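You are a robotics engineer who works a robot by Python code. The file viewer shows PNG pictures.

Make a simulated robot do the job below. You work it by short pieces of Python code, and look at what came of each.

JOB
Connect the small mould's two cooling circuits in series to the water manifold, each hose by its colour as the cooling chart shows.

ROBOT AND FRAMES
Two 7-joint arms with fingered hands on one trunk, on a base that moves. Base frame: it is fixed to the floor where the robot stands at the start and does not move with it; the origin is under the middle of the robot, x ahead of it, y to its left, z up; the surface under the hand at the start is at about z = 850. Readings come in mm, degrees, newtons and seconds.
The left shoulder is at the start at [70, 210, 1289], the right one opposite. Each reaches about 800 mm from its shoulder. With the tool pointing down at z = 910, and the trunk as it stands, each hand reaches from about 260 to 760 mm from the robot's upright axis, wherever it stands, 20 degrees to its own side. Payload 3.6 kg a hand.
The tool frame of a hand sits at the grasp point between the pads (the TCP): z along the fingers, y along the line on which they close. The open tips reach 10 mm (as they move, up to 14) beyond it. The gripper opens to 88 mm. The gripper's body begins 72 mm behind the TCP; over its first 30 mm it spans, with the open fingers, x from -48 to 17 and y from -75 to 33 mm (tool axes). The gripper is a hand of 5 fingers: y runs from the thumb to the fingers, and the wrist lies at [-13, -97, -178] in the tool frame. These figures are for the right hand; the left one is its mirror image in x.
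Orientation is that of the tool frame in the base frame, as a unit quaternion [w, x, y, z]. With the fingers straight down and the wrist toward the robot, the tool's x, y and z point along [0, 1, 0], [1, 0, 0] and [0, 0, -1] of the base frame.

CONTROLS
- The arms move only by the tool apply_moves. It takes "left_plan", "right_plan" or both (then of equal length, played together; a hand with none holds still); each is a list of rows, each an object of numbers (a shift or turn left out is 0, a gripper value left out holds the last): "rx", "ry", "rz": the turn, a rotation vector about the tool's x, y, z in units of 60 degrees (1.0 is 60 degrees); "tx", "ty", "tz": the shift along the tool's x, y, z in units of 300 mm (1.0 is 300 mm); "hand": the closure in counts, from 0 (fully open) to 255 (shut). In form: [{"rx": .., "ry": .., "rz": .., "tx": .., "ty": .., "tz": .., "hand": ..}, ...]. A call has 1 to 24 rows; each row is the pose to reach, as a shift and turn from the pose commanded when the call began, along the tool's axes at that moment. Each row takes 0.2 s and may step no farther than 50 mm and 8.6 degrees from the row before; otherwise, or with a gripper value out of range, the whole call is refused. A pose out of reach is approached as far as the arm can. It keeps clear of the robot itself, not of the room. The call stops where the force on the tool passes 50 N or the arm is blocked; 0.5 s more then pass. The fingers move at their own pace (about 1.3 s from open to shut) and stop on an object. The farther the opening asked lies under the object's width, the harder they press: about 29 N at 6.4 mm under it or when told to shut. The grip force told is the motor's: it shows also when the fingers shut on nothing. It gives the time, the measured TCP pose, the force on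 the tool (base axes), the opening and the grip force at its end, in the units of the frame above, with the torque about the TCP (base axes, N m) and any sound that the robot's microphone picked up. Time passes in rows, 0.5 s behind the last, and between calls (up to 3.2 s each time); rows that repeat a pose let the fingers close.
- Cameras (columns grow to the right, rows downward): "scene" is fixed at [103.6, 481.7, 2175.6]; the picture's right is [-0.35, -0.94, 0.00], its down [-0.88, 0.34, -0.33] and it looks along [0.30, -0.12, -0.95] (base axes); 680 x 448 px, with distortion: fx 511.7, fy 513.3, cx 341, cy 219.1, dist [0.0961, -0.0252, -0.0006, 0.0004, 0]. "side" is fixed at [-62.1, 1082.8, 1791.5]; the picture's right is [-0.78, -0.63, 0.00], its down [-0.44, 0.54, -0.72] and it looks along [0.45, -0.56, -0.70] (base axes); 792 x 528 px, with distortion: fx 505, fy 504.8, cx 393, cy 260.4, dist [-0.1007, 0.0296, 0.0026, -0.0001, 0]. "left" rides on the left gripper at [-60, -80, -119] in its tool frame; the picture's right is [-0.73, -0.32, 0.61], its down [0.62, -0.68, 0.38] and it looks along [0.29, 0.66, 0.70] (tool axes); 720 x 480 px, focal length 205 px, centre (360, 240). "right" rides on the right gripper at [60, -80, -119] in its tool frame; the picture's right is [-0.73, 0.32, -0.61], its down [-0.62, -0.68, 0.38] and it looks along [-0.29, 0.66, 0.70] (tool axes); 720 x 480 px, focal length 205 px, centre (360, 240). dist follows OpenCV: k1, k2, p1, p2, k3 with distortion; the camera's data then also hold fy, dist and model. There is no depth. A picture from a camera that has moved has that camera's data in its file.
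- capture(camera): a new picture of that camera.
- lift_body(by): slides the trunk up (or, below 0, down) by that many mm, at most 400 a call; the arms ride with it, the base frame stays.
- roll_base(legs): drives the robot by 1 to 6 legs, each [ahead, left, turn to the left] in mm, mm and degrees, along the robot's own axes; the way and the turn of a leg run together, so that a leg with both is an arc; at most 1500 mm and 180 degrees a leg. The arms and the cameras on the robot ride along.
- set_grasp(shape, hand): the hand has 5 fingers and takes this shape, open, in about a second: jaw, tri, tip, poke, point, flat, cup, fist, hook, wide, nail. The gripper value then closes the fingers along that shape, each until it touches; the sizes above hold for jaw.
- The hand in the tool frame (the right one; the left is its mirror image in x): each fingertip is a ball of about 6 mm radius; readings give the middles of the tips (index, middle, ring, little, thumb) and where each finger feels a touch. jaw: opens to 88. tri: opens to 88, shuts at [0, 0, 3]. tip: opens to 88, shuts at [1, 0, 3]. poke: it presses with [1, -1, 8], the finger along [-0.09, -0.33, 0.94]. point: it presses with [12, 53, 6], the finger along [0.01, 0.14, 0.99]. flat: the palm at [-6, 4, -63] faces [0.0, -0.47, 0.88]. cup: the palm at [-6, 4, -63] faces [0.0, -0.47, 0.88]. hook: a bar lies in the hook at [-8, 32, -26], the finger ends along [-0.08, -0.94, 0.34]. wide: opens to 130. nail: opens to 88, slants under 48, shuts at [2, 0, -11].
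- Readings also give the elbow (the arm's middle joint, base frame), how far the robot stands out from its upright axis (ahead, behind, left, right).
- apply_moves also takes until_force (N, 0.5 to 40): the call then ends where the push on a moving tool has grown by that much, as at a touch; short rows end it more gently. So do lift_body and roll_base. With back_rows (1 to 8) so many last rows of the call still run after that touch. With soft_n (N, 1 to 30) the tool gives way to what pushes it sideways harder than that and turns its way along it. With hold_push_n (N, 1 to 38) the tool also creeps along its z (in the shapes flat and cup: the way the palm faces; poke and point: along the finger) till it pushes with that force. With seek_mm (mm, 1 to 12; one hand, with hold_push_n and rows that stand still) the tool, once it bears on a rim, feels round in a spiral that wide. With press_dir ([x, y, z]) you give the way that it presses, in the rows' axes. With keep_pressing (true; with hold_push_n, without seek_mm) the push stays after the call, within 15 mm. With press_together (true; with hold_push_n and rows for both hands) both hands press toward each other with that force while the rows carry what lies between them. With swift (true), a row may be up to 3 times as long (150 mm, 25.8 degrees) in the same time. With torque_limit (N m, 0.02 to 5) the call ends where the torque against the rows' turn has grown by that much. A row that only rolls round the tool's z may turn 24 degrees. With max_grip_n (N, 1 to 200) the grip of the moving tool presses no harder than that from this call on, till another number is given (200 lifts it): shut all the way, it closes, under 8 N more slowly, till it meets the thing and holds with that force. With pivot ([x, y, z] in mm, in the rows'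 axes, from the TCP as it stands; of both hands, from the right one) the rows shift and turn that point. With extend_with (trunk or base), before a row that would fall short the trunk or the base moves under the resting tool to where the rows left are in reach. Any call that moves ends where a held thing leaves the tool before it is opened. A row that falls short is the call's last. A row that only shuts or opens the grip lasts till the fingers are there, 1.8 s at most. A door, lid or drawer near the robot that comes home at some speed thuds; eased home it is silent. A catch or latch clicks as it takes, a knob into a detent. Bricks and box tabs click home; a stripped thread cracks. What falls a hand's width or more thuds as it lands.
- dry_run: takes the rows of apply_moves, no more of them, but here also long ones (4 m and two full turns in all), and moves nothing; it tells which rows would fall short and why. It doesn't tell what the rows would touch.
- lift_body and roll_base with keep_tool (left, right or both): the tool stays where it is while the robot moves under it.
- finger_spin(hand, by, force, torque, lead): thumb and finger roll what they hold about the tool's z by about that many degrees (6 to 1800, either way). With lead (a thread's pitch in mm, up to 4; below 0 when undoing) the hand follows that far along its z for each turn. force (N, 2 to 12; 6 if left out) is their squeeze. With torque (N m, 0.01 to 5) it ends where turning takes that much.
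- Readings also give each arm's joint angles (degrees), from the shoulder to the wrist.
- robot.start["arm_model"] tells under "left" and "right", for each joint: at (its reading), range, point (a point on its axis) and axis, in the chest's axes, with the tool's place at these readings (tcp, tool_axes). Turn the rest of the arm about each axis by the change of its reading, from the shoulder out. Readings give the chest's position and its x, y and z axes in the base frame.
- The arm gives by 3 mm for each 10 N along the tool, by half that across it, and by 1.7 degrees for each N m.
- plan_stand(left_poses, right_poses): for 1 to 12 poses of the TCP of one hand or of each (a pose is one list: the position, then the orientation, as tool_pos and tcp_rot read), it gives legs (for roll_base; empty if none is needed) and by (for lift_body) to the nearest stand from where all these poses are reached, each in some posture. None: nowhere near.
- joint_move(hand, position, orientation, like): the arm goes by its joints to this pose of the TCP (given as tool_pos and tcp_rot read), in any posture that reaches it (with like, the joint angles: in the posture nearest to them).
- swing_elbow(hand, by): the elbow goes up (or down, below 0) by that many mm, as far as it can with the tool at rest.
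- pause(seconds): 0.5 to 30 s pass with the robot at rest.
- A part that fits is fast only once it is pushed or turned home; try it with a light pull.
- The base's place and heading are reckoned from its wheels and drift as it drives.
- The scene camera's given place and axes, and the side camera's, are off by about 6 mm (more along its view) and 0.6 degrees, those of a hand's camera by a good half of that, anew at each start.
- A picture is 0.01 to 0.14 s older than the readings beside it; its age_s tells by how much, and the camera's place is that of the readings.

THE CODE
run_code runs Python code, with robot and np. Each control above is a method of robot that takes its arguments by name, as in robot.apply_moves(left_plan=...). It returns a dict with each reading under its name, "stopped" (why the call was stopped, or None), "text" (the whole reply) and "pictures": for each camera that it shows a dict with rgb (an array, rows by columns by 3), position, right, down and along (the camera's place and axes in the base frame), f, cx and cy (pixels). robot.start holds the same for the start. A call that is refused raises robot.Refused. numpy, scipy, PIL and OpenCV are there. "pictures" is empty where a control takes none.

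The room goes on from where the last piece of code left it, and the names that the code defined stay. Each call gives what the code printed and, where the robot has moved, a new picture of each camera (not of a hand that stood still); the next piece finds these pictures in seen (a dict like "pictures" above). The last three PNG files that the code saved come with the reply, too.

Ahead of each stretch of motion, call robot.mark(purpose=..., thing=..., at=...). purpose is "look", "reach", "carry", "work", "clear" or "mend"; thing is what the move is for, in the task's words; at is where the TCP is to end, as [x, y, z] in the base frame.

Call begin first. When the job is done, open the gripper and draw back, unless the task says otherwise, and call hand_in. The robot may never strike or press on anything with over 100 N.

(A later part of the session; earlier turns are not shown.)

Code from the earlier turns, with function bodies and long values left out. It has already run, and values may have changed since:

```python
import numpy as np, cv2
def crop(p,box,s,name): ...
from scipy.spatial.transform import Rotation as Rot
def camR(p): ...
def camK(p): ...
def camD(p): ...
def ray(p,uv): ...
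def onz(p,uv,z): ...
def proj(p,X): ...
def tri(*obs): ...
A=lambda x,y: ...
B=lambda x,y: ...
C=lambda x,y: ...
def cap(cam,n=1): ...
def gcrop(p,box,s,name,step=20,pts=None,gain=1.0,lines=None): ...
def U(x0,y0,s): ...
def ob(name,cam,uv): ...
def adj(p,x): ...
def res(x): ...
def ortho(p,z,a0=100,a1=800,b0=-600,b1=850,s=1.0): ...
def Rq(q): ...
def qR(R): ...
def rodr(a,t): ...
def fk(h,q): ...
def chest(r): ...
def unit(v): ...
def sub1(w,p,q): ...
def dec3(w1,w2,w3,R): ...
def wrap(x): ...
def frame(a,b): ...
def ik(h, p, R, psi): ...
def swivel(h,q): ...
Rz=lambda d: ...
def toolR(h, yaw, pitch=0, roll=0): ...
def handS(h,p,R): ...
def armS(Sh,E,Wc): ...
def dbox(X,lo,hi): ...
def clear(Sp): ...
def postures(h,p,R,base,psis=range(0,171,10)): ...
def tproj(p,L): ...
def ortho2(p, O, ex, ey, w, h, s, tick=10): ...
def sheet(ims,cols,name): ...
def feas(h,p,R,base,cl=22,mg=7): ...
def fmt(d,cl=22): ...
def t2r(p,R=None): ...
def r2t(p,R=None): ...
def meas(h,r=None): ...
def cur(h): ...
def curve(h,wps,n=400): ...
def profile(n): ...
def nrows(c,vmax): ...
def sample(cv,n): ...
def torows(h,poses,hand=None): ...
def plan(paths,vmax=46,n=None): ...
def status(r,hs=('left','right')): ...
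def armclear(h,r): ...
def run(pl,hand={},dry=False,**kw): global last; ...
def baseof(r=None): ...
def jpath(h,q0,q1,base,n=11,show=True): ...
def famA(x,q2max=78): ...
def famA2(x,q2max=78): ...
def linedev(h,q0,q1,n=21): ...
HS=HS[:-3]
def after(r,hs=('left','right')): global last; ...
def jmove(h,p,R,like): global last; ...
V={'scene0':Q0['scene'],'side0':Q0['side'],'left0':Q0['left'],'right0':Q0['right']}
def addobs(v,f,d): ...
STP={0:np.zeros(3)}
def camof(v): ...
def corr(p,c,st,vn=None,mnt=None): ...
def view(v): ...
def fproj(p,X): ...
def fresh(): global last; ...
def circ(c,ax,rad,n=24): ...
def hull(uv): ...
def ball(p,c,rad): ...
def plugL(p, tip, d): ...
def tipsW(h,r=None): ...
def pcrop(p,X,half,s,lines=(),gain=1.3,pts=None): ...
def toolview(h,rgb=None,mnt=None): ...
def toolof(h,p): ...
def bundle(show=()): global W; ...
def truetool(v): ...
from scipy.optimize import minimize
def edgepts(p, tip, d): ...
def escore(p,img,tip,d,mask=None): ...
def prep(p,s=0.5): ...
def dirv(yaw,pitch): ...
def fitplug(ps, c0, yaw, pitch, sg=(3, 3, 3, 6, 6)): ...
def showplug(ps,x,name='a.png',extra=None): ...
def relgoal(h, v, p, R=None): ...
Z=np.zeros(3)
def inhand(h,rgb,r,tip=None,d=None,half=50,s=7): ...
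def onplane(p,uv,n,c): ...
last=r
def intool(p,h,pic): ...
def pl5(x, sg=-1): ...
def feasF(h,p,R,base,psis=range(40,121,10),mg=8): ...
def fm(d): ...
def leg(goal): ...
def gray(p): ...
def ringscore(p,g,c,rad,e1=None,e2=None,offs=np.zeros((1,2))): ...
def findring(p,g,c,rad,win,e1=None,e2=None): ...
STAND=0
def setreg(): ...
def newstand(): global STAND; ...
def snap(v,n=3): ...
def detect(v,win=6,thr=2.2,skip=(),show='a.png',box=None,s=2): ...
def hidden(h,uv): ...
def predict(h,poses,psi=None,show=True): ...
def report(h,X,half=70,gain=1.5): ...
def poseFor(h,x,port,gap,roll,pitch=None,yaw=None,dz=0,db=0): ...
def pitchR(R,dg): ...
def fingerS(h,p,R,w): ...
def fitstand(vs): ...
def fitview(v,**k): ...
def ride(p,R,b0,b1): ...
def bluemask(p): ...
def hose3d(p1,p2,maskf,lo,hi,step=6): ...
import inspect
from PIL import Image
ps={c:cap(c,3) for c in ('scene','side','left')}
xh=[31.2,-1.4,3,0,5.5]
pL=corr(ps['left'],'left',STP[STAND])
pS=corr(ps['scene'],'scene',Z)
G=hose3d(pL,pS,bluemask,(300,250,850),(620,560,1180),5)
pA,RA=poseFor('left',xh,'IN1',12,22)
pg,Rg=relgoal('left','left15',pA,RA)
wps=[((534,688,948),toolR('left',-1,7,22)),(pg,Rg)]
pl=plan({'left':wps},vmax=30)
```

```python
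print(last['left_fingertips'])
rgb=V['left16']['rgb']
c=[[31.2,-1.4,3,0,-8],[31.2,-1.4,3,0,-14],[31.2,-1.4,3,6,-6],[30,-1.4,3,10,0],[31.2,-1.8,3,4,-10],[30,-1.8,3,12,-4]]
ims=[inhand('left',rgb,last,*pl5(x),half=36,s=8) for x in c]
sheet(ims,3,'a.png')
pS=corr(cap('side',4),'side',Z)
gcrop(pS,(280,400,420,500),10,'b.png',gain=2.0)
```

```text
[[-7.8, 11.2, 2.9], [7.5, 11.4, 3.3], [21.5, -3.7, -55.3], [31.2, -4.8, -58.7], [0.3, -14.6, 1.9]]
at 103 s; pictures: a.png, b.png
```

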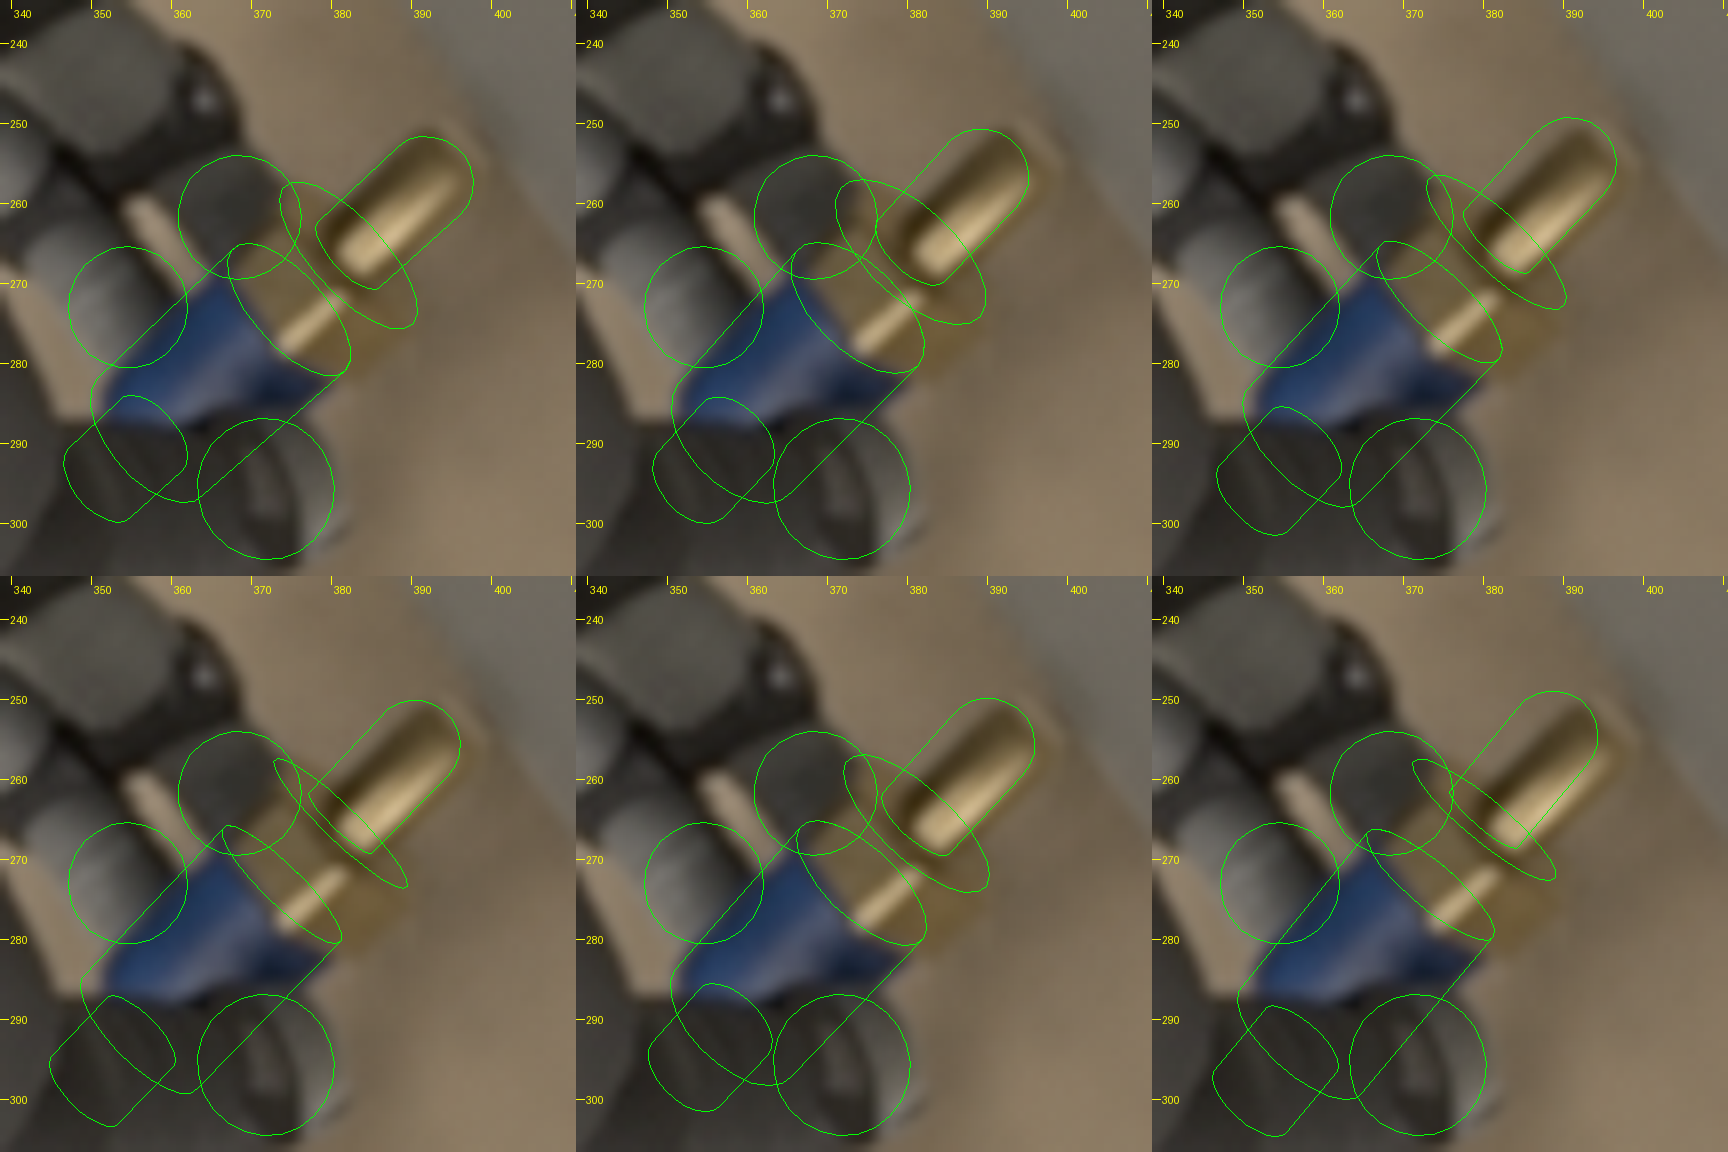

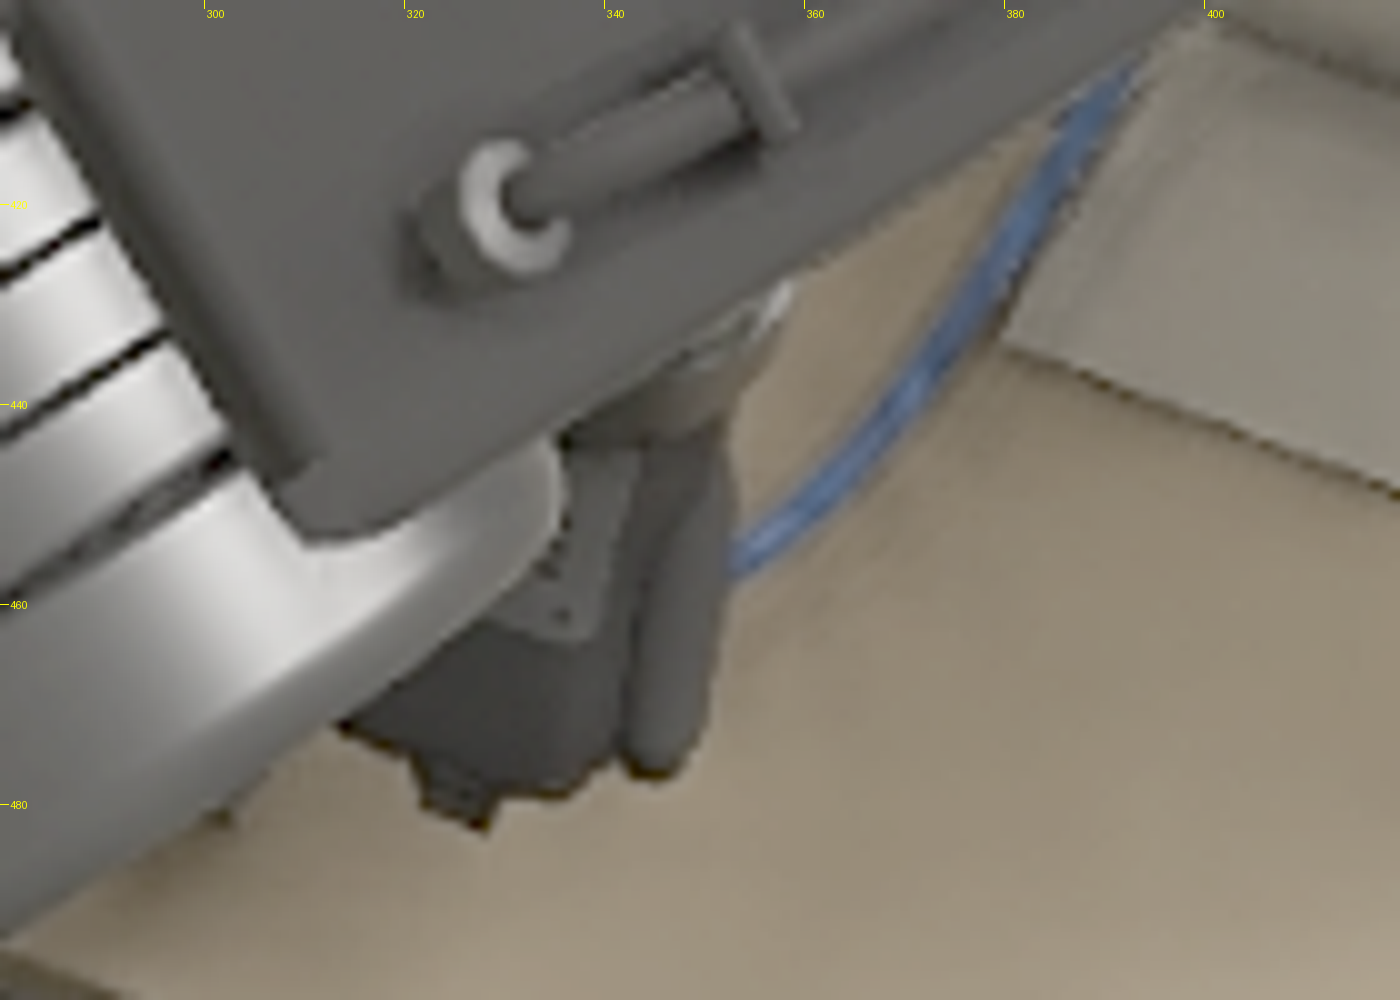

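```python
pp=cap('left',10)
def big(rgb,box=(350,240,410,300),s=15,g=1.8):
    return gcrop(dict(rgb=rgb),box,s,None,step=5,gain=g)
sheet([big(pp['rgb']),big(ps['left']['rgb'])],2,'a.png')
pr=cap('right',4);Image.fromarray(pr['rgb']).resize((1440,960),Image.BICUBIC).save('b.png')
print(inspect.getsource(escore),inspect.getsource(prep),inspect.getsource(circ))
```

```text
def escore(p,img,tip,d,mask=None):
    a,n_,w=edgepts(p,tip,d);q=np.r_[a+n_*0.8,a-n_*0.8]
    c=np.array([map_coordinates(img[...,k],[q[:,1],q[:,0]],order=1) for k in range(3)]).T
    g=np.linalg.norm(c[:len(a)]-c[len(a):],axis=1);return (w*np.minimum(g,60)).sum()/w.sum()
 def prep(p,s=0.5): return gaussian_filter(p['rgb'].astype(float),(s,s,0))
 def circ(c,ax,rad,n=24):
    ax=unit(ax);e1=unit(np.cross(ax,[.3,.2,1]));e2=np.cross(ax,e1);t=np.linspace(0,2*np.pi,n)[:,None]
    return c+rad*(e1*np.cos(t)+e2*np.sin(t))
at 103 s; pictures: a.png, b.png
```

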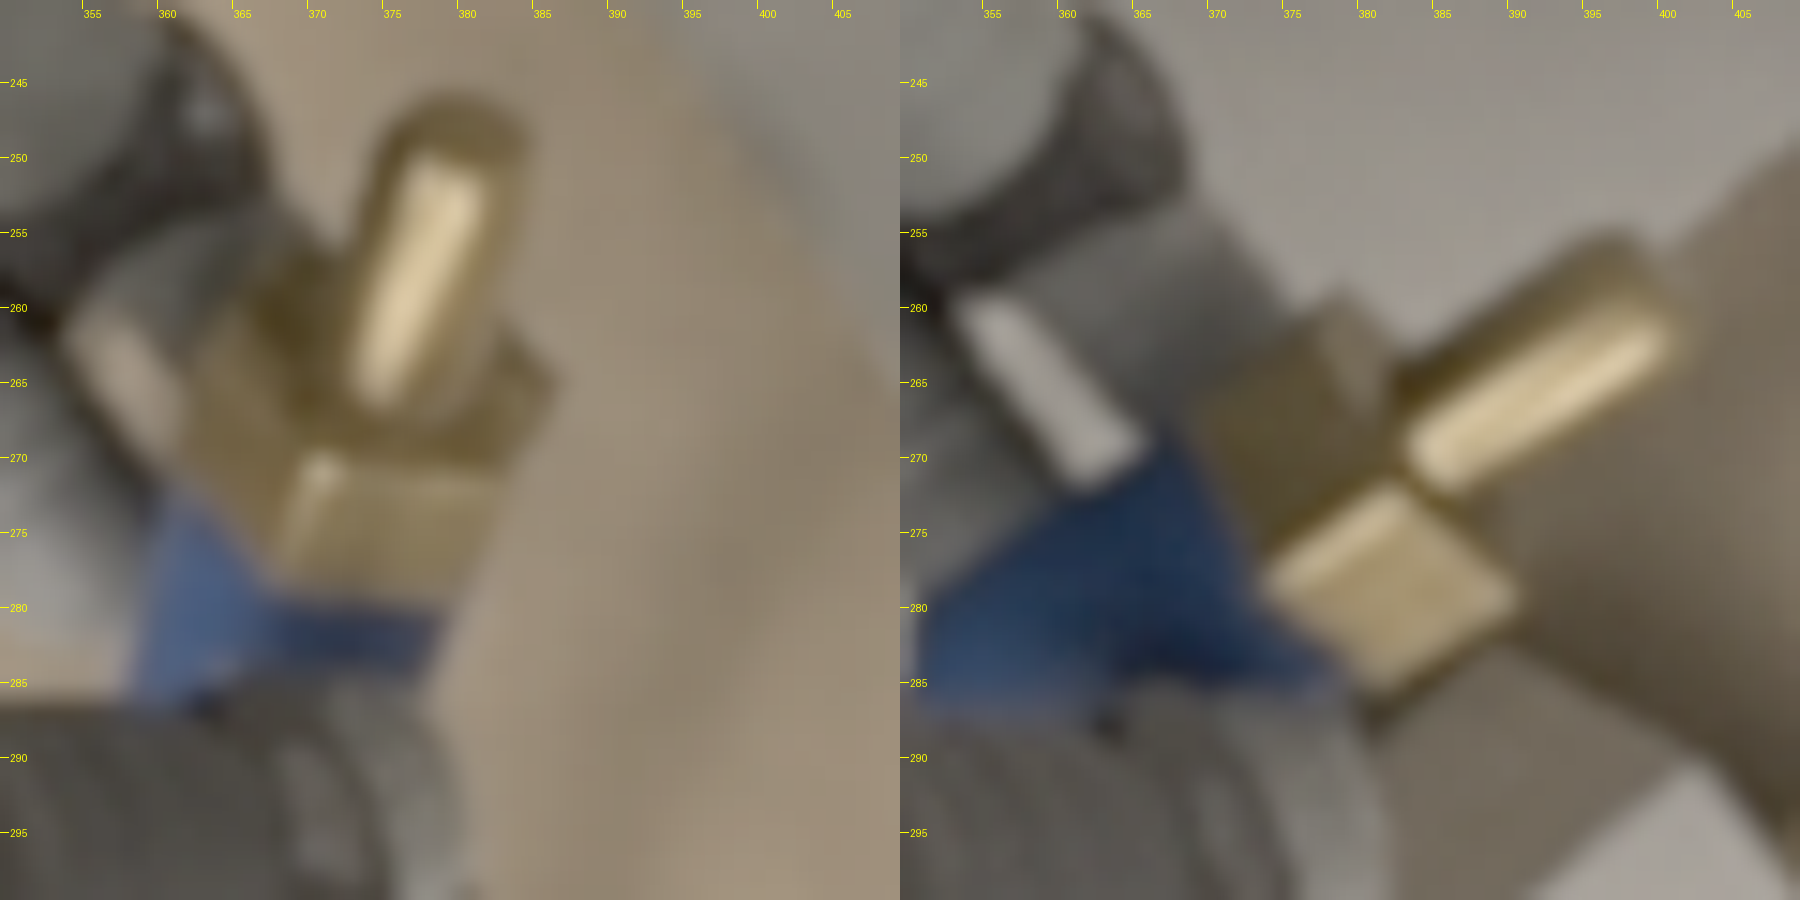

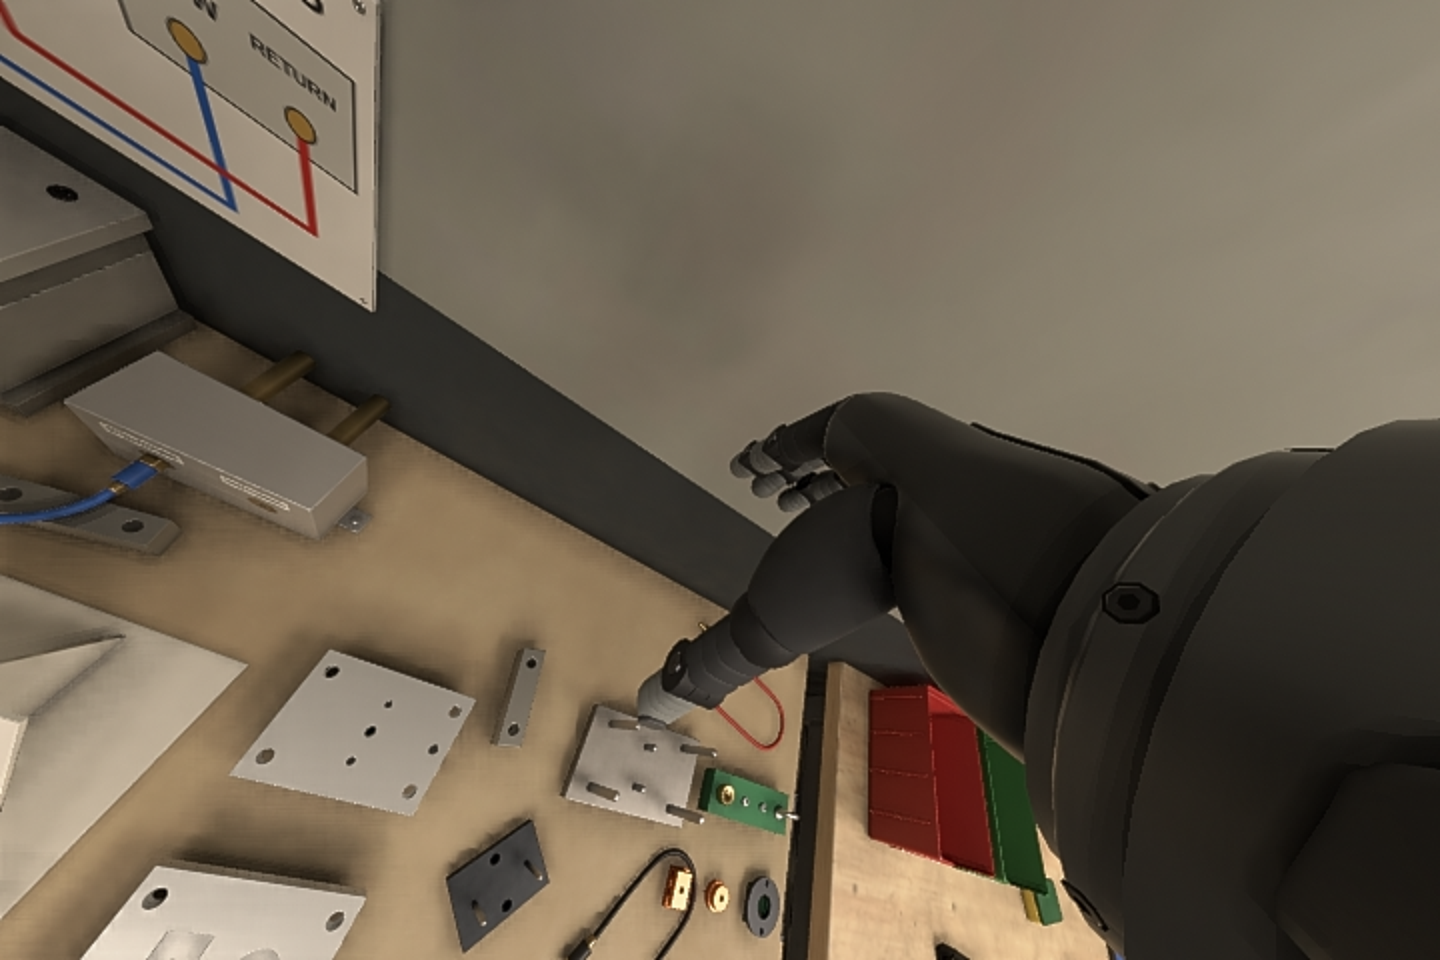

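```python
rr=robot.capture(camera='left')
print({k:rr[k] for k in rr if k.startswith('left') or k=='time'})
pp=cap('left',6)
rgb=pp['rgb']
c=[[31.2,-1.4,3,0,-30],[31.2,-1.4,3,0,-36],[31.2,-1.4,3,6,-30],[31.2,-1.4,3,10,-24],[33,-1.4,3,4,-30],[33,-1.4,4,8,-26]]
ims=[inhand('left',rgb,rr,*pl5(x),half=36,s=8) for x in c]
sheet(ims,3,'a.png')
Image.fromarray(rgb).resize((1440,960),Image.BICUBIC).save('b.png')
pS=corr(cap('side',4),'side',Z);pC=corr(cap('scene',4),'scene',Z)
sheet([gcrop(pS,(280,300,480,500),4.5,None,gain=1.6),gcrop(pC,(120,240,320,440),4.5,None,gain=1.6)],2,'c.png')
```

```text
{}
Traceback (most recent call last):
  File "code81", line 7, in <module>
    ims=[inhand('left',rgb,rr,*pl5(x),half=36,s=8) for x in c]
         ~~~~~~^^^^^^^^^^^^^^^^^^^^^^^^^^^^^^^^^^^
  File "code32", line 6, in inhand
    tv=toolview(h,rgb);ft=np.array(r[h+'_fingertips']);sg=-1 if h=='left' else 1
                                   ~^^^^^^^^^^^^^^^^^
KeyError: 'left_fingertips'
at 103 s; pictures: none, as the robot has not moved
```

```python
print(rr['text'])
ims=[inhand('left',rgb,last,*pl5(x),half=36,s=8) for x in c]
sheet(ims,3,'a.png')
Image.fromarray(rgb).resize((1440,960),Image.BICUBIC).save('b.png')
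pS=corr(cap('side',4),'side',Z);pC=corr(cap('scene',4),'scene',Z)
sheet([gcrop(pS,(280,300,480,500),4.5,None,gain=1.6),gcrop(pC,(120,240,320,440),4.5,None,gain=1.6)],2,'c.png')
```

```text
taken
at 103 s; pictures: a.png, b.png, c.png
```

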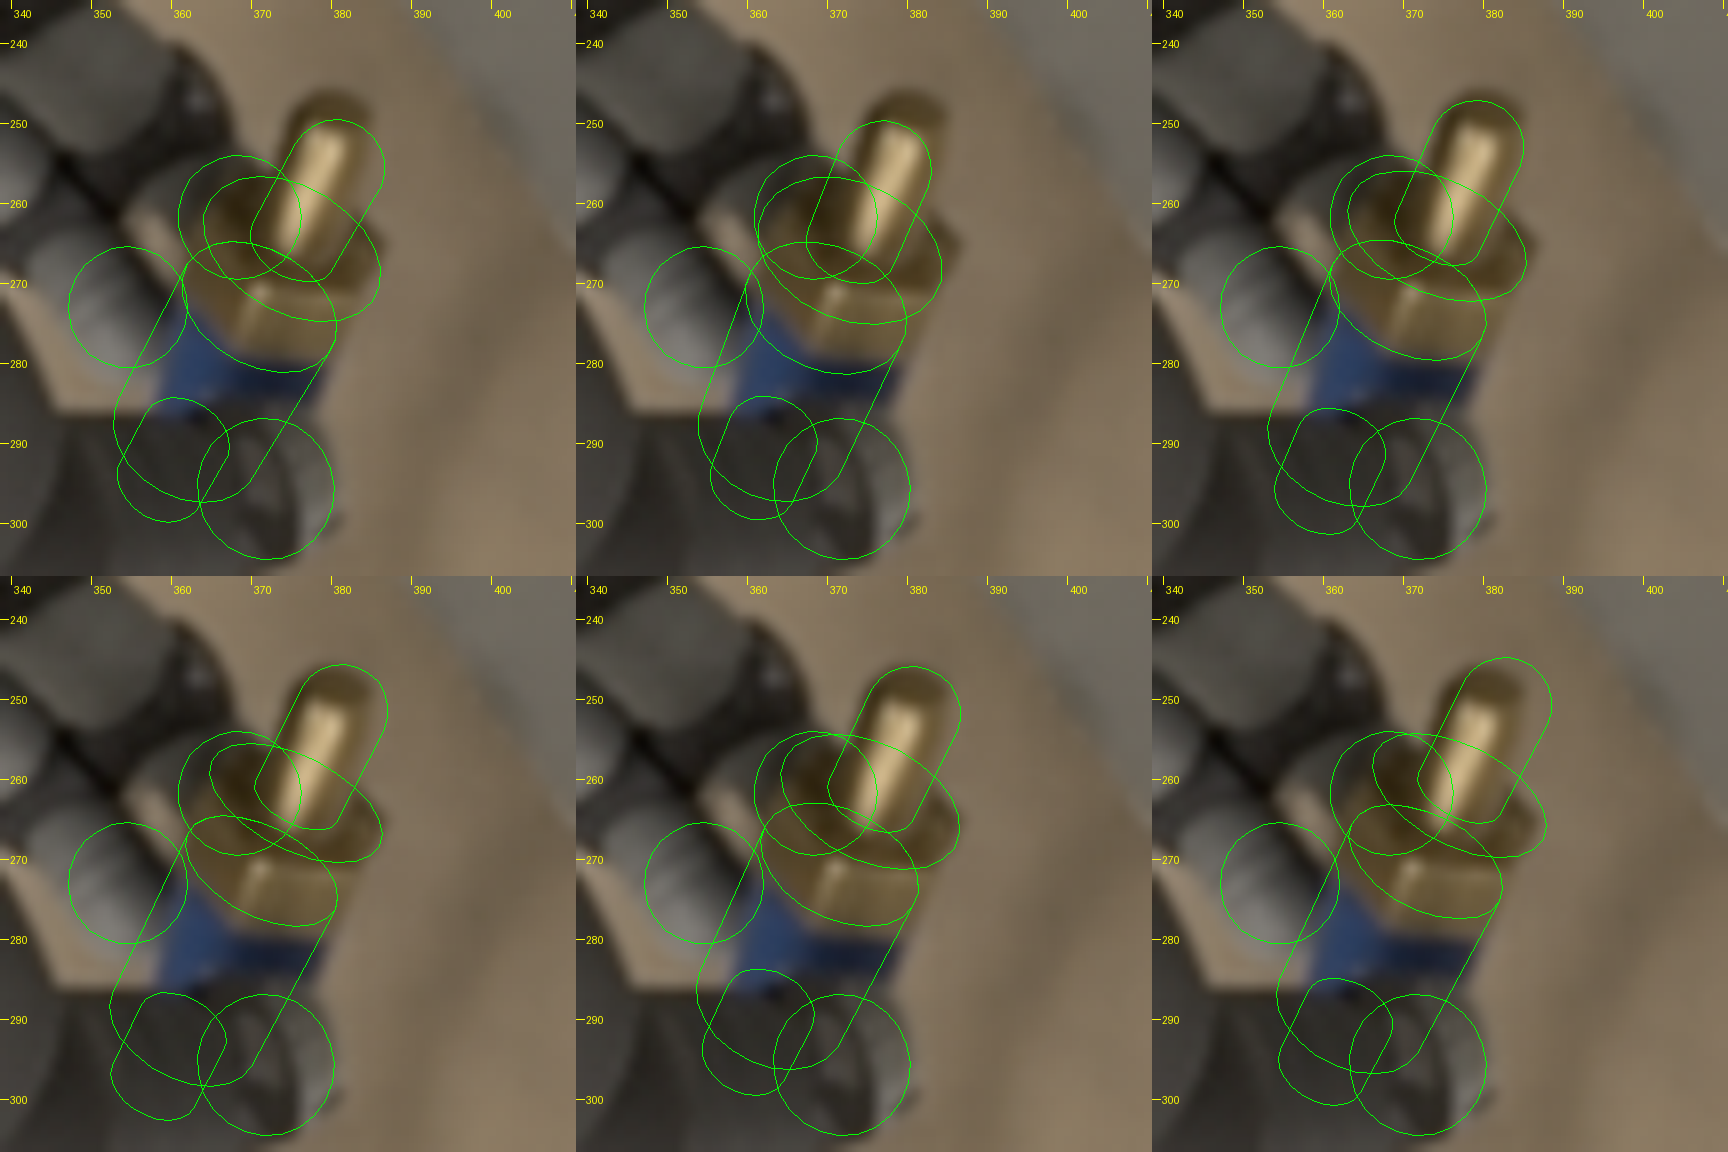

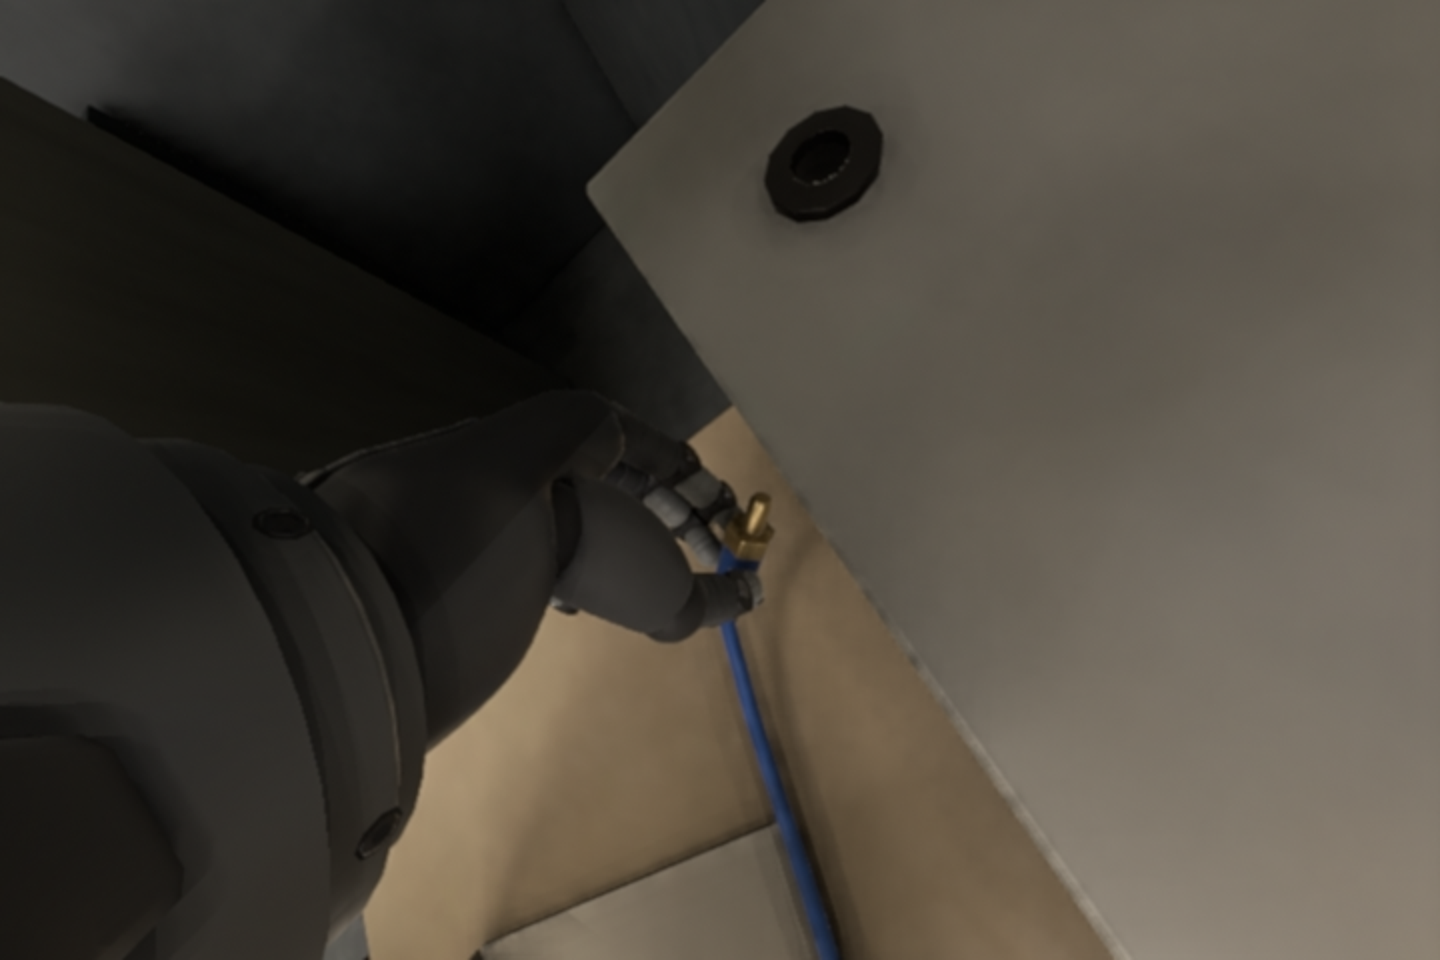

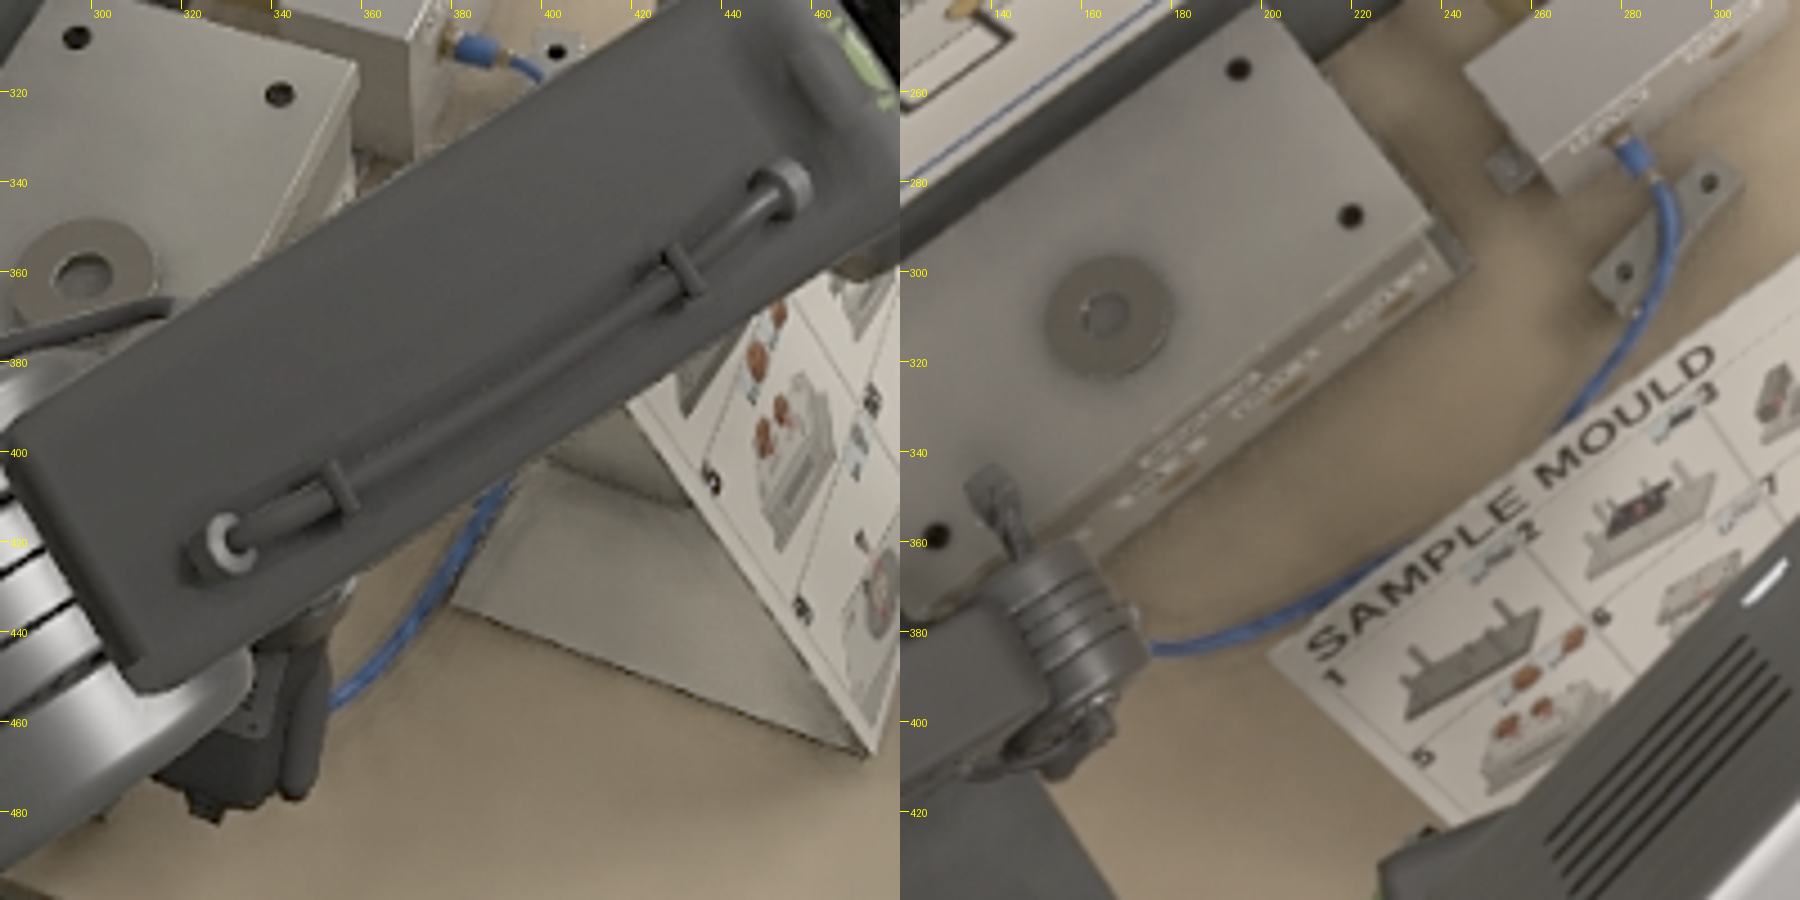

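```python
from scipy.ndimage import gaussian_filter, map_coordinates
HX=dict(R=8.2,s0=14.6,s1=22.4,rn=4.0,rs=7.5)
def pframe(d):
    e1=unit(np.cross(d,[0,0,1.]));return e1,np.cross(d,e1)
def pedges(p,tip,d,roll,H=None):
    # visible model edges as lists of 3D points (tool or base axes, as the camera p)
    H=H or HX;C=np.array(p['position']);e1,e2=pframe(d);P=lambda s:tip-d*s
    ang=np.radians(roll+60*np.arange(6));U=np.cos(ang)[:,None]*e1+np.sin(ang)[:,None]*e2
    F=P(H['s0'])+H['R']*U;B=P(H['s1'])+H['R']*U
    vis=[((U[i]+U[(i+1)%6])@(C-(F[i]+F[(i+1)%6])/2))>0 for i in range(6)];front=d@(C-P(H['s0']))>0
    E=[];t=np.linspace(0.12,0.88,6)[:,None]
    for i in range(6):
        j=(i+1)%6
        if vis[i] or vis[i-1]: E.append(('hl',F[i]+(B[i]-F[i])*t))
        if vis[i]: E.append(('hb',B[i]+(B[j]-B[i])*t))
        if vis[i] or front: E.append(('hf' if vis[i] else 'hx',F[i]+(F[j]-F[i])*t))
    v=unit(P(8)-C);n=unit(np.cross(d,v));m=unit(d-v*(d@v))
    for sg in(1,-1):
        E.append(('n',P(3.5)+sg*H['rn']*n+(P(12)-P(3.5))*np.linspace(0,1,8)[:,None]))
        E.append(('s',P(25)+sg*H['rs']*n+(P(40)-P(25))*np.linspace(0,1,8)[:,None]))
    a=np.radians(np.linspace(-70,70,9))[:,None];E.append(('t',P(H['rn'])+H['rn']*(m*np.cos(a)+n*np.sin(a))))
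    return E
def occl(p,X,balls):
    C=np.array(p['position']);D=X-C;L=np.linalg.norm(D,axis=1);D=D/L[:,None];o=np.zeros(len(X),bool)
    for c,r_ in balls:
        tt=D@(c-C);dd=np.linalg.norm(c-C-D*tt[:,None],axis=1);o|=(dd<r_)&(tt<L-1)
    return o
WT=dict(hl=1,hb=1.5,hf=1,hx=.7,n=1.5,s=.6,t=1.5)
def pscore(p,img,tip,d,roll,balls,H=None):
    H=H or HX;tot=0;bl=list(balls)+[(tip-d*s,H['rn']) for s in(4,7,10,13)]
    for k,X in pedges(p,tip,d,roll,H):
        uv=fproj(p,X);tg=np.gradient(uv,axis=0);ln=np.linalg.norm(tg,axis=1);n=np.c_[tg[:,1],-tg[:,0]]/(ln[:,None]+1e-9)
        ok=~occl(p,X,bl if k=='hx' else balls);q=np.r_[uv+n*.9,uv-n*.9]
        c=np.array([map_coordinates(img[...,i],[q[:,1],q[:,0]],order=1) for i in range(3)]).T
        g=np.linalg.norm(c[:len(uv)]-c[len(uv):],axis=1);tot+=WT[k]*(np.sqrt(g+2)-2.2)[ok]@ln[ok]
    return tot
def prep2(rgb):
    c=np.log(rgb.astype(float)+12);L=c.mean(2,keepdims=True)
    return gaussian_filter(np.concatenate([40*L,110*(c[...,:1]-c[...,2:]),110*(c[...,1:2]-c[...,:1])],2),(.5,.5,0))
def thumbballs(h,r):
    t=np.array(r[h+'_fingertips'][4]);s=-1 if h=='left' else 1
    return [(t+np.array([-s*.05,-.45,-.89])*k,7+.12*k) for k in(0,6,12,18,26)]
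def fithand(h,rgb,r,x0,sg=(2,.7,1.2,6,10),tries=6,H=None):
    tv=toolview(h,rgb);img=prep2(rgb);s=-1 if h=='left' else 1;bl=thumbballs(h,r);x0=np.array(x0[:5],float);sg=np.array(sg,float)
    def f(u): return -pscore(tv,img,*pl5(x0+u[:5]*sg,s),u[5]*15,bl,H)+3*(u[:5]@u[:5])
    S_=sorted((minimize(f,np.r_[np.random.RandomState(k).randn(5)*.3*(k>3),k%4],method='Nelder-Mead',options=dict(xatol=.02,fatol=.05,initial_simplex=np.r_[np.random.RandomState(k).randn(5)*.3*(k>3),k%4]+np.r_[np.zeros((1,6)),.5*np.eye(6)])) for k in range(tries)),key=lambda s:s.fun)
    for z in S_[:3]: print('  ',(x0+z.x[:5]*sg).round(1).tolist(),round(z.x[5]*15%60),round(-z.fun,1),'tip',pl5(x0+z.x[:5]*sg,s)[0])
    return np.r_[x0+S_[0].x[:5]*sg,S_[0].x[5]*15]
def showhand(h,rgb,r,x,half=30,s=10):
    tv=toolview(h,rgb);tip,d=pl5(x,-1 if h=='left' else 1)
    return pcrop(tv,tip-d*20,half,s,[fproj(tv,X) for k,X in pedges(tv,tip,d,x[5])],gain=1.7)
import time;t0=time.time()
tests=[(ps['left']['rgb'],[31,-1.4,3,0,5]),(V['left15']['rgb'],[31,-1.4,3,0,5]),(V['left16']['rgb'],[31,-1.4,3,3,-7]),(pp['rgb'],[32,-1.4,4,8,-32])]
ims=[]
for rgb,x0 in tests:
    x=fithand('left',rgb,last,x0);ims.append(showhand('left',rgb,last,x,s=12));print(time.time()-t0)
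sheet(ims,2,'a.png')
```

```text
[30.6, -2.1, 2.7, -1.5, 3.9] 6 575.2 tip [-30.5  -2.9   4.7]
   [30.6, -2.2, 2.6, -1.5, 3.9] 6 575.2 tip [-30.5  -3.    4.7]
   [30.6, -2.1, 2.7, -1.5, 3.8] 6 575.2 tip [-30.5  -2.9   4.7]
15.874891519546509
   [31.3, -1.9, 2.8, 0.3, -1.4] 9 538.9 tip [-31.3  -1.8   2.1]
   [31.3, -1.9, 2.8, 0.2, -1.5] 9 538.9 tip [-31.3  -1.8   2. ]
   [31.3, -1.9, 2.8, 0.2, -1.5] 9 538.9 tip [-31.3  -1.8   2. ]
35.2122585773468
   [30.8, -1.6, 3.8, 3.0, -6.1] 25 541.5 tip [-30.5   0.    0.6]
   [30.7, -1.3, 4.0, 2.9, -5.9] 24 540.5 tip [-30.5   0.2   0.8]
   [31.0, -1.5, 4.0, 2.2, -7.4] 24 539.8 tip [-30.8  -0.3   0. ]
46.93928003311157
   [32.7, -2.2, 4.8, 8.7, -32.1] 5 531.2 tip [-27.3   2.  -12.6]
   [32.6, -2.3, 4.5, 8.5, -31.6] 8 531.1 tip [-27.5   1.8 -12.7]
   [33.1, -2.4, 4.5, 7.6, -32.7] 6 529.6 tip [-27.7   1.2 -13.4]
60.58167099952698
at 103 s; pictures: a.png
```

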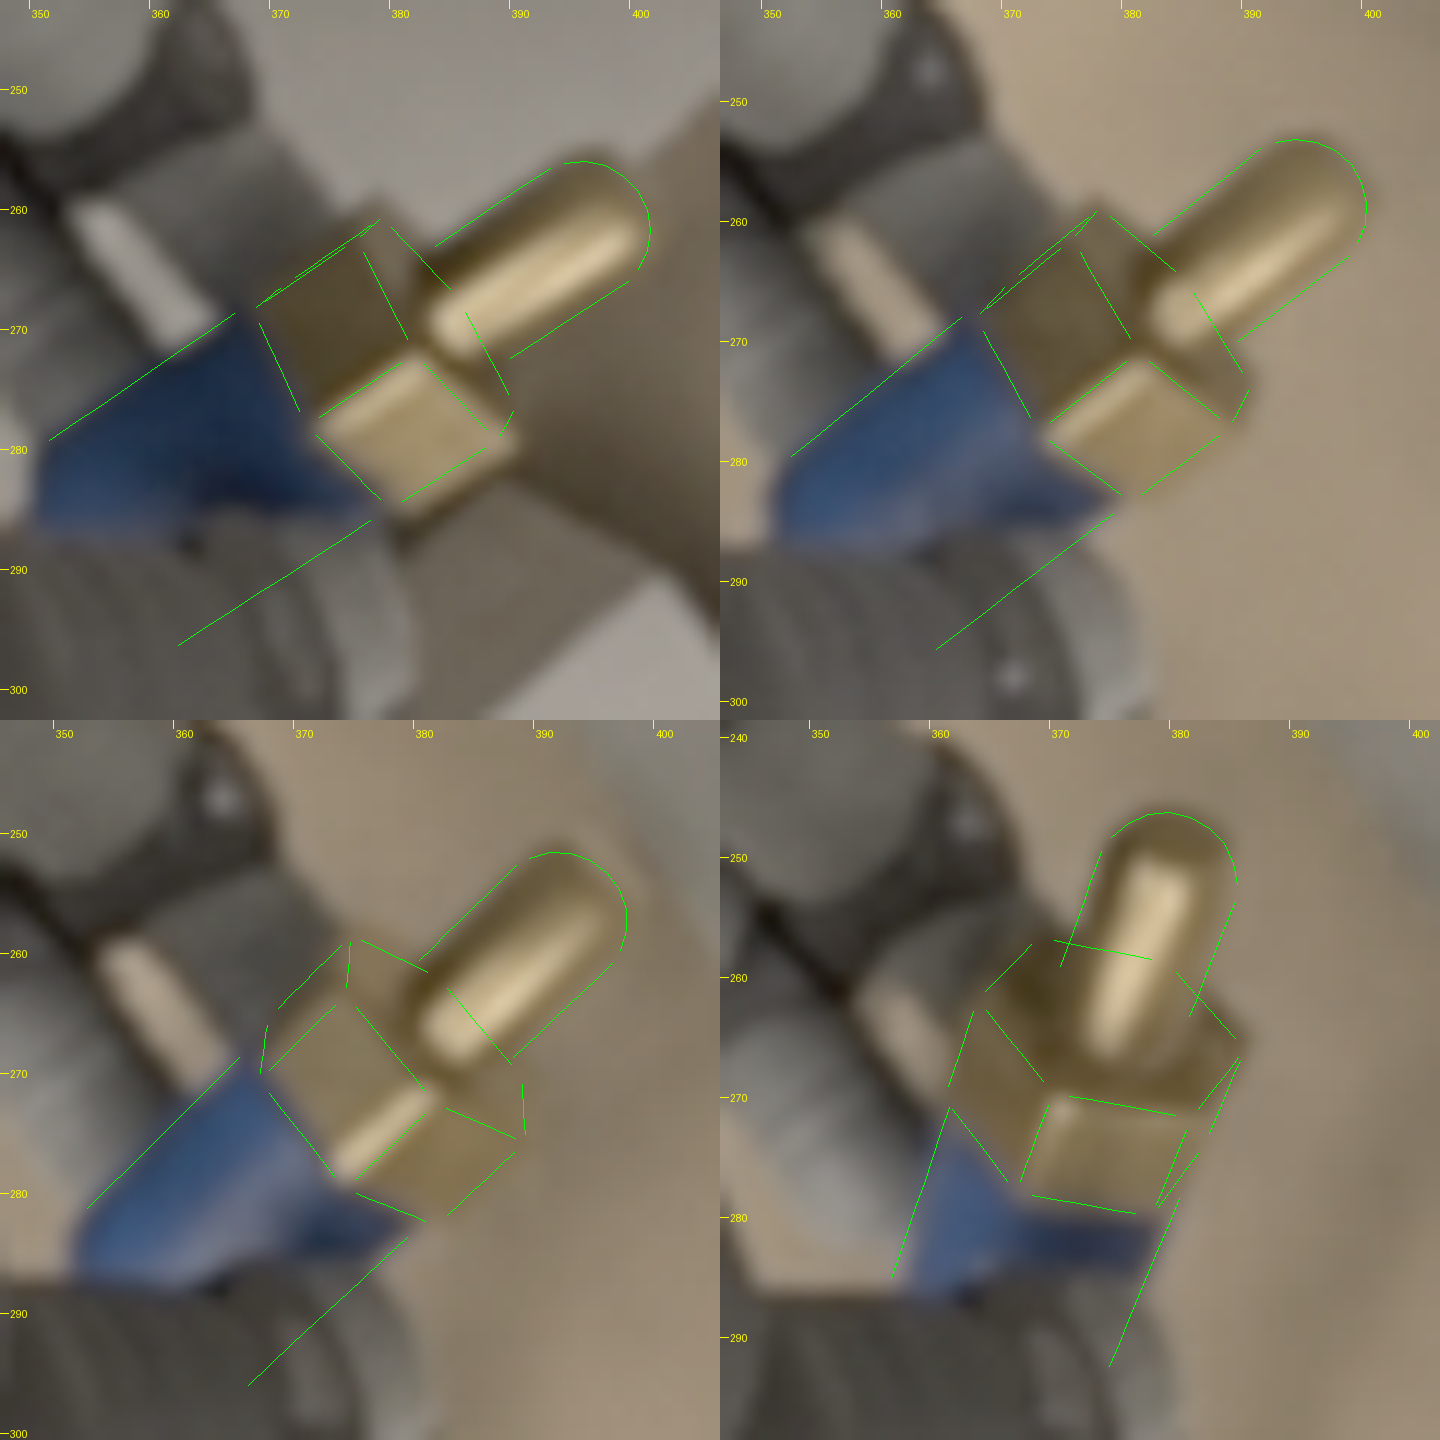

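```python
HX['R']=8.6
wps=[((510,690,900),toolR('left',20,2,16)),((470,668,890),toolR('left',55,-4,8)),((455,648,876),toolR('left',88,-6,3))]
pl=plan({'left':wps},vmax=40)
predict('left',pl['left'])
predict('left',[(np.array((455,648,860.)),toolR('left',88,3,2))])
r=run(pl,dry=True)
print(HS)
for roll in (0,6,12):
    p,R=poseFor('left',[32,-1.8,3,1,6],'IN1',-14,roll)
    print(roll,{k:(x[1].round().tolist(),round(x[2]),round(x[3])) for k,x in feasF('left',p,R,baseof(),mg=0).items()},clear(handS('left',p,R)))
```

```text
0 [538.4 699.3 901.9] 53 [  63.3   67.5 -126.3  113.4 -140.    59.6    7.4] 21 arm 77 {'sign': 49, 'mould': 25, 'man': 289, 'wall': 134}
1 [529.  696.6 901.5] 53 [  65.    65.4 -128.6  113.9 -136.9   61.4   12.9] 18 arm 68 {'sign': 40, 'mould': 23, 'man': 280, 'wall': 138}
2 [518.  693.  900.7] 57 [  60.8   64.6 -123.4  113.9 -133.4   65.4   16.8] 16 arm 58 {'sign': 32, 'mould': 20, 'man': 270, 'wall': 143}
3 [508.3 689.3 899.8] 61 [  56.6   63.9 -118.   113.5 -129.8   68.7   20.3] 12 arm 52 {'sign': 27, 'mould': 18, 'man': 261, 'wall': 146}
4 [499.2 685.3 898.5] 61 [  57.9   62.4 -119.4  112.7 -124.7   68.2   24.8] 13 arm 50 {'sign': 27, 'mould': 15, 'man': 255, 'wall': 149}
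5 [490.4 681.1 896.7] 61 [  58.6   61.2 -120.2  111.7 -119.8   67.2   28.8] 14 arm 50 {'sign': 29, 'mould': 12, 'man': 249, 'wall': 152}
6 [482.4 676.7 894.7] 61 [  58.9   60.1 -120.5  110.4 -114.8   66.1   32.3] 15 arm 50 {'sign': 33, 'mould': 10, 'man': 244, 'wall': 156}
7 [475.5 672.4 892.4] 61 [  58.7   59.2 -120.3  108.9 -109.9   64.8   35.2] 16 arm 53 {'sign': 38, 'mould': 9, 'man': 240, 'wall': 159}
8 [470.2 668.2 890.1] 61 [  58.3   58.6 -119.7  107.1 -105.    63.5   37.6] 17 arm 57 {'sign': 44, 'mould': 9, 'man': 237, 'wall': 162}
9 [466.  664.1 887.7] 61 [  57.2   58.7 -118.5  105.8 -101.1   61.6   40. ] 19 arm 62 {'sign': 50, 'mould': 12, 'man': 237, 'wall': 161}
10 [462.1 660.  885.1] 61 [  55.8   59.  -116.9  104.5  -97.5   59.7   42.2] 21 arm 66 {'sign': 56, 'mould': 17, 'man': 238, 'wall': 158}
11 [458.8 656.  882.2] 61 [  54.1   59.4 -115.2  103.2  -93.9   57.8   44.3] 23 arm 70 {'sign': 61, 'mould': 23, 'man': 241, 'wall': 155}
12 [456.4 652.  879.2] 61 [  52.1   59.8 -113.1  101.8  -90.4   55.8   46.2] 25 arm 65 {'sign': 64, 'mould': 28, 'man': 243, 'wall': 153}
13 [455.3 649.3 877.1] 61 [  50.7   60.1 -111.7  100.8  -88.1   54.5   47.4] 26 arm 62 {'sign': 65, 'mould': 24, 'man': 246, 'wall': 151}
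14 [455. 648. 876.] 61 [  49.9   60.2 -110.9  100.3  -87.    53.9   47.9] 27 arm 60 {'sign': 66, 'mould': 23, 'man': 246, 'wall': 150}
0 [455. 648. 860.] 61 [  52.7   53.  -116.2   95.7  -88.3   56.7   57.3] 24 arm 43 {'sign': 77, 'mould': 7, 'man': 214, 'wall': 148}
every row is in reach
left fingertips at the last pose, as now bent (base frame): [[195.0, 762.0, 871.0], [201.0, 750.0, 874.0], [213.0, 745.0, 933.0], [216.0, 737.0, 939.0], [220.0, 763.0, 875.0]]
[[   0.     0.     0.     9. ]
 [   5.    24.   -22.     9. ]
 [  -9.    24.   -22.     9. ]
 [ -23.    26.   -22.     9. ]
 [ -38.    28.   -30.     9. ]
 [   7.    22.   -55.    11. ]
 [ -15.    22.   -55.    11. ]
 [ -37.    20.   -58.    11. ]
 [   0.   -25.   -25.    10. ]
 [   2.   -42.   -55.    13. ]
 [   0.   -52.   -80.    17. ]
 [  -2.    -5.   -80.    19. ]
 [ -29.    -5.   -80.    19. ]
 [  -2.   -28.  -100.    20. ]
 [ -28.   -28.  -100.    20. ]
 [ -12.5  -48.  -113.    34. ]
 [ -12.5  -64.  -134.    38. ]
 [  60.   -80.  -119.    18. ]
 [  35.   -72.  -126.    14. ]
 [ -12.6  -97.  -178.    48. ]]
yaw -1.0 pitch 6.0 plug dir [1.0, 0.0, -0.0]
0 {50: ([73.0, 48.0, -139.0, 106.0, -129.0, 76.0, 13.0], 5, 57)} {'sign': np.float64(47.24651098889622), 'mould': np.float64(5.988966048130919), 'man': np.float64(214.86648789394076), 'wall': np.float64(110.24754881062279)}
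yaw -1.0 pitch 6.1 plug dir [1.0, 0.0, -0.0]
6 {50: ([73.0, 53.0, -138.0, 108.0, -132.0, 71.0, 12.0], 9, 62), 60: ([62.0, 58.0, -123.0, 108.0, -136.0, 77.0, 6.0], 4, 61)} {'sign': np.float64(46.495190266052816), 'mould': np.float64(5.98896604819538), 'man': np.float64(235.5710816753969), 'wall': np.float64(110.24754881062847)}
yaw -1.0 pitch 6.2 plug dir [1.0, 0.0, -0.0]
12 {50: ([73.0, 58.0, -137.0, 109.0, -135.0, 66.0, 10.0], 10, 71), 60: ([60.0, 63.0, -120.0, 109.0, -139.0, 71.0, 3.0], 10, 70), 70: ([43.0, 65.0, -98.0, 109.0, -142.0, 76.0, -4.0], 5, 68)} {'sign': np.float64(51.1216590307361), 'mould': np.float64(5.988966048221414), 'man': np.float64(256.05711841535816), 'wall': np.float64(110.2475488104393)}
at 103 s; pictures: scene, side
```

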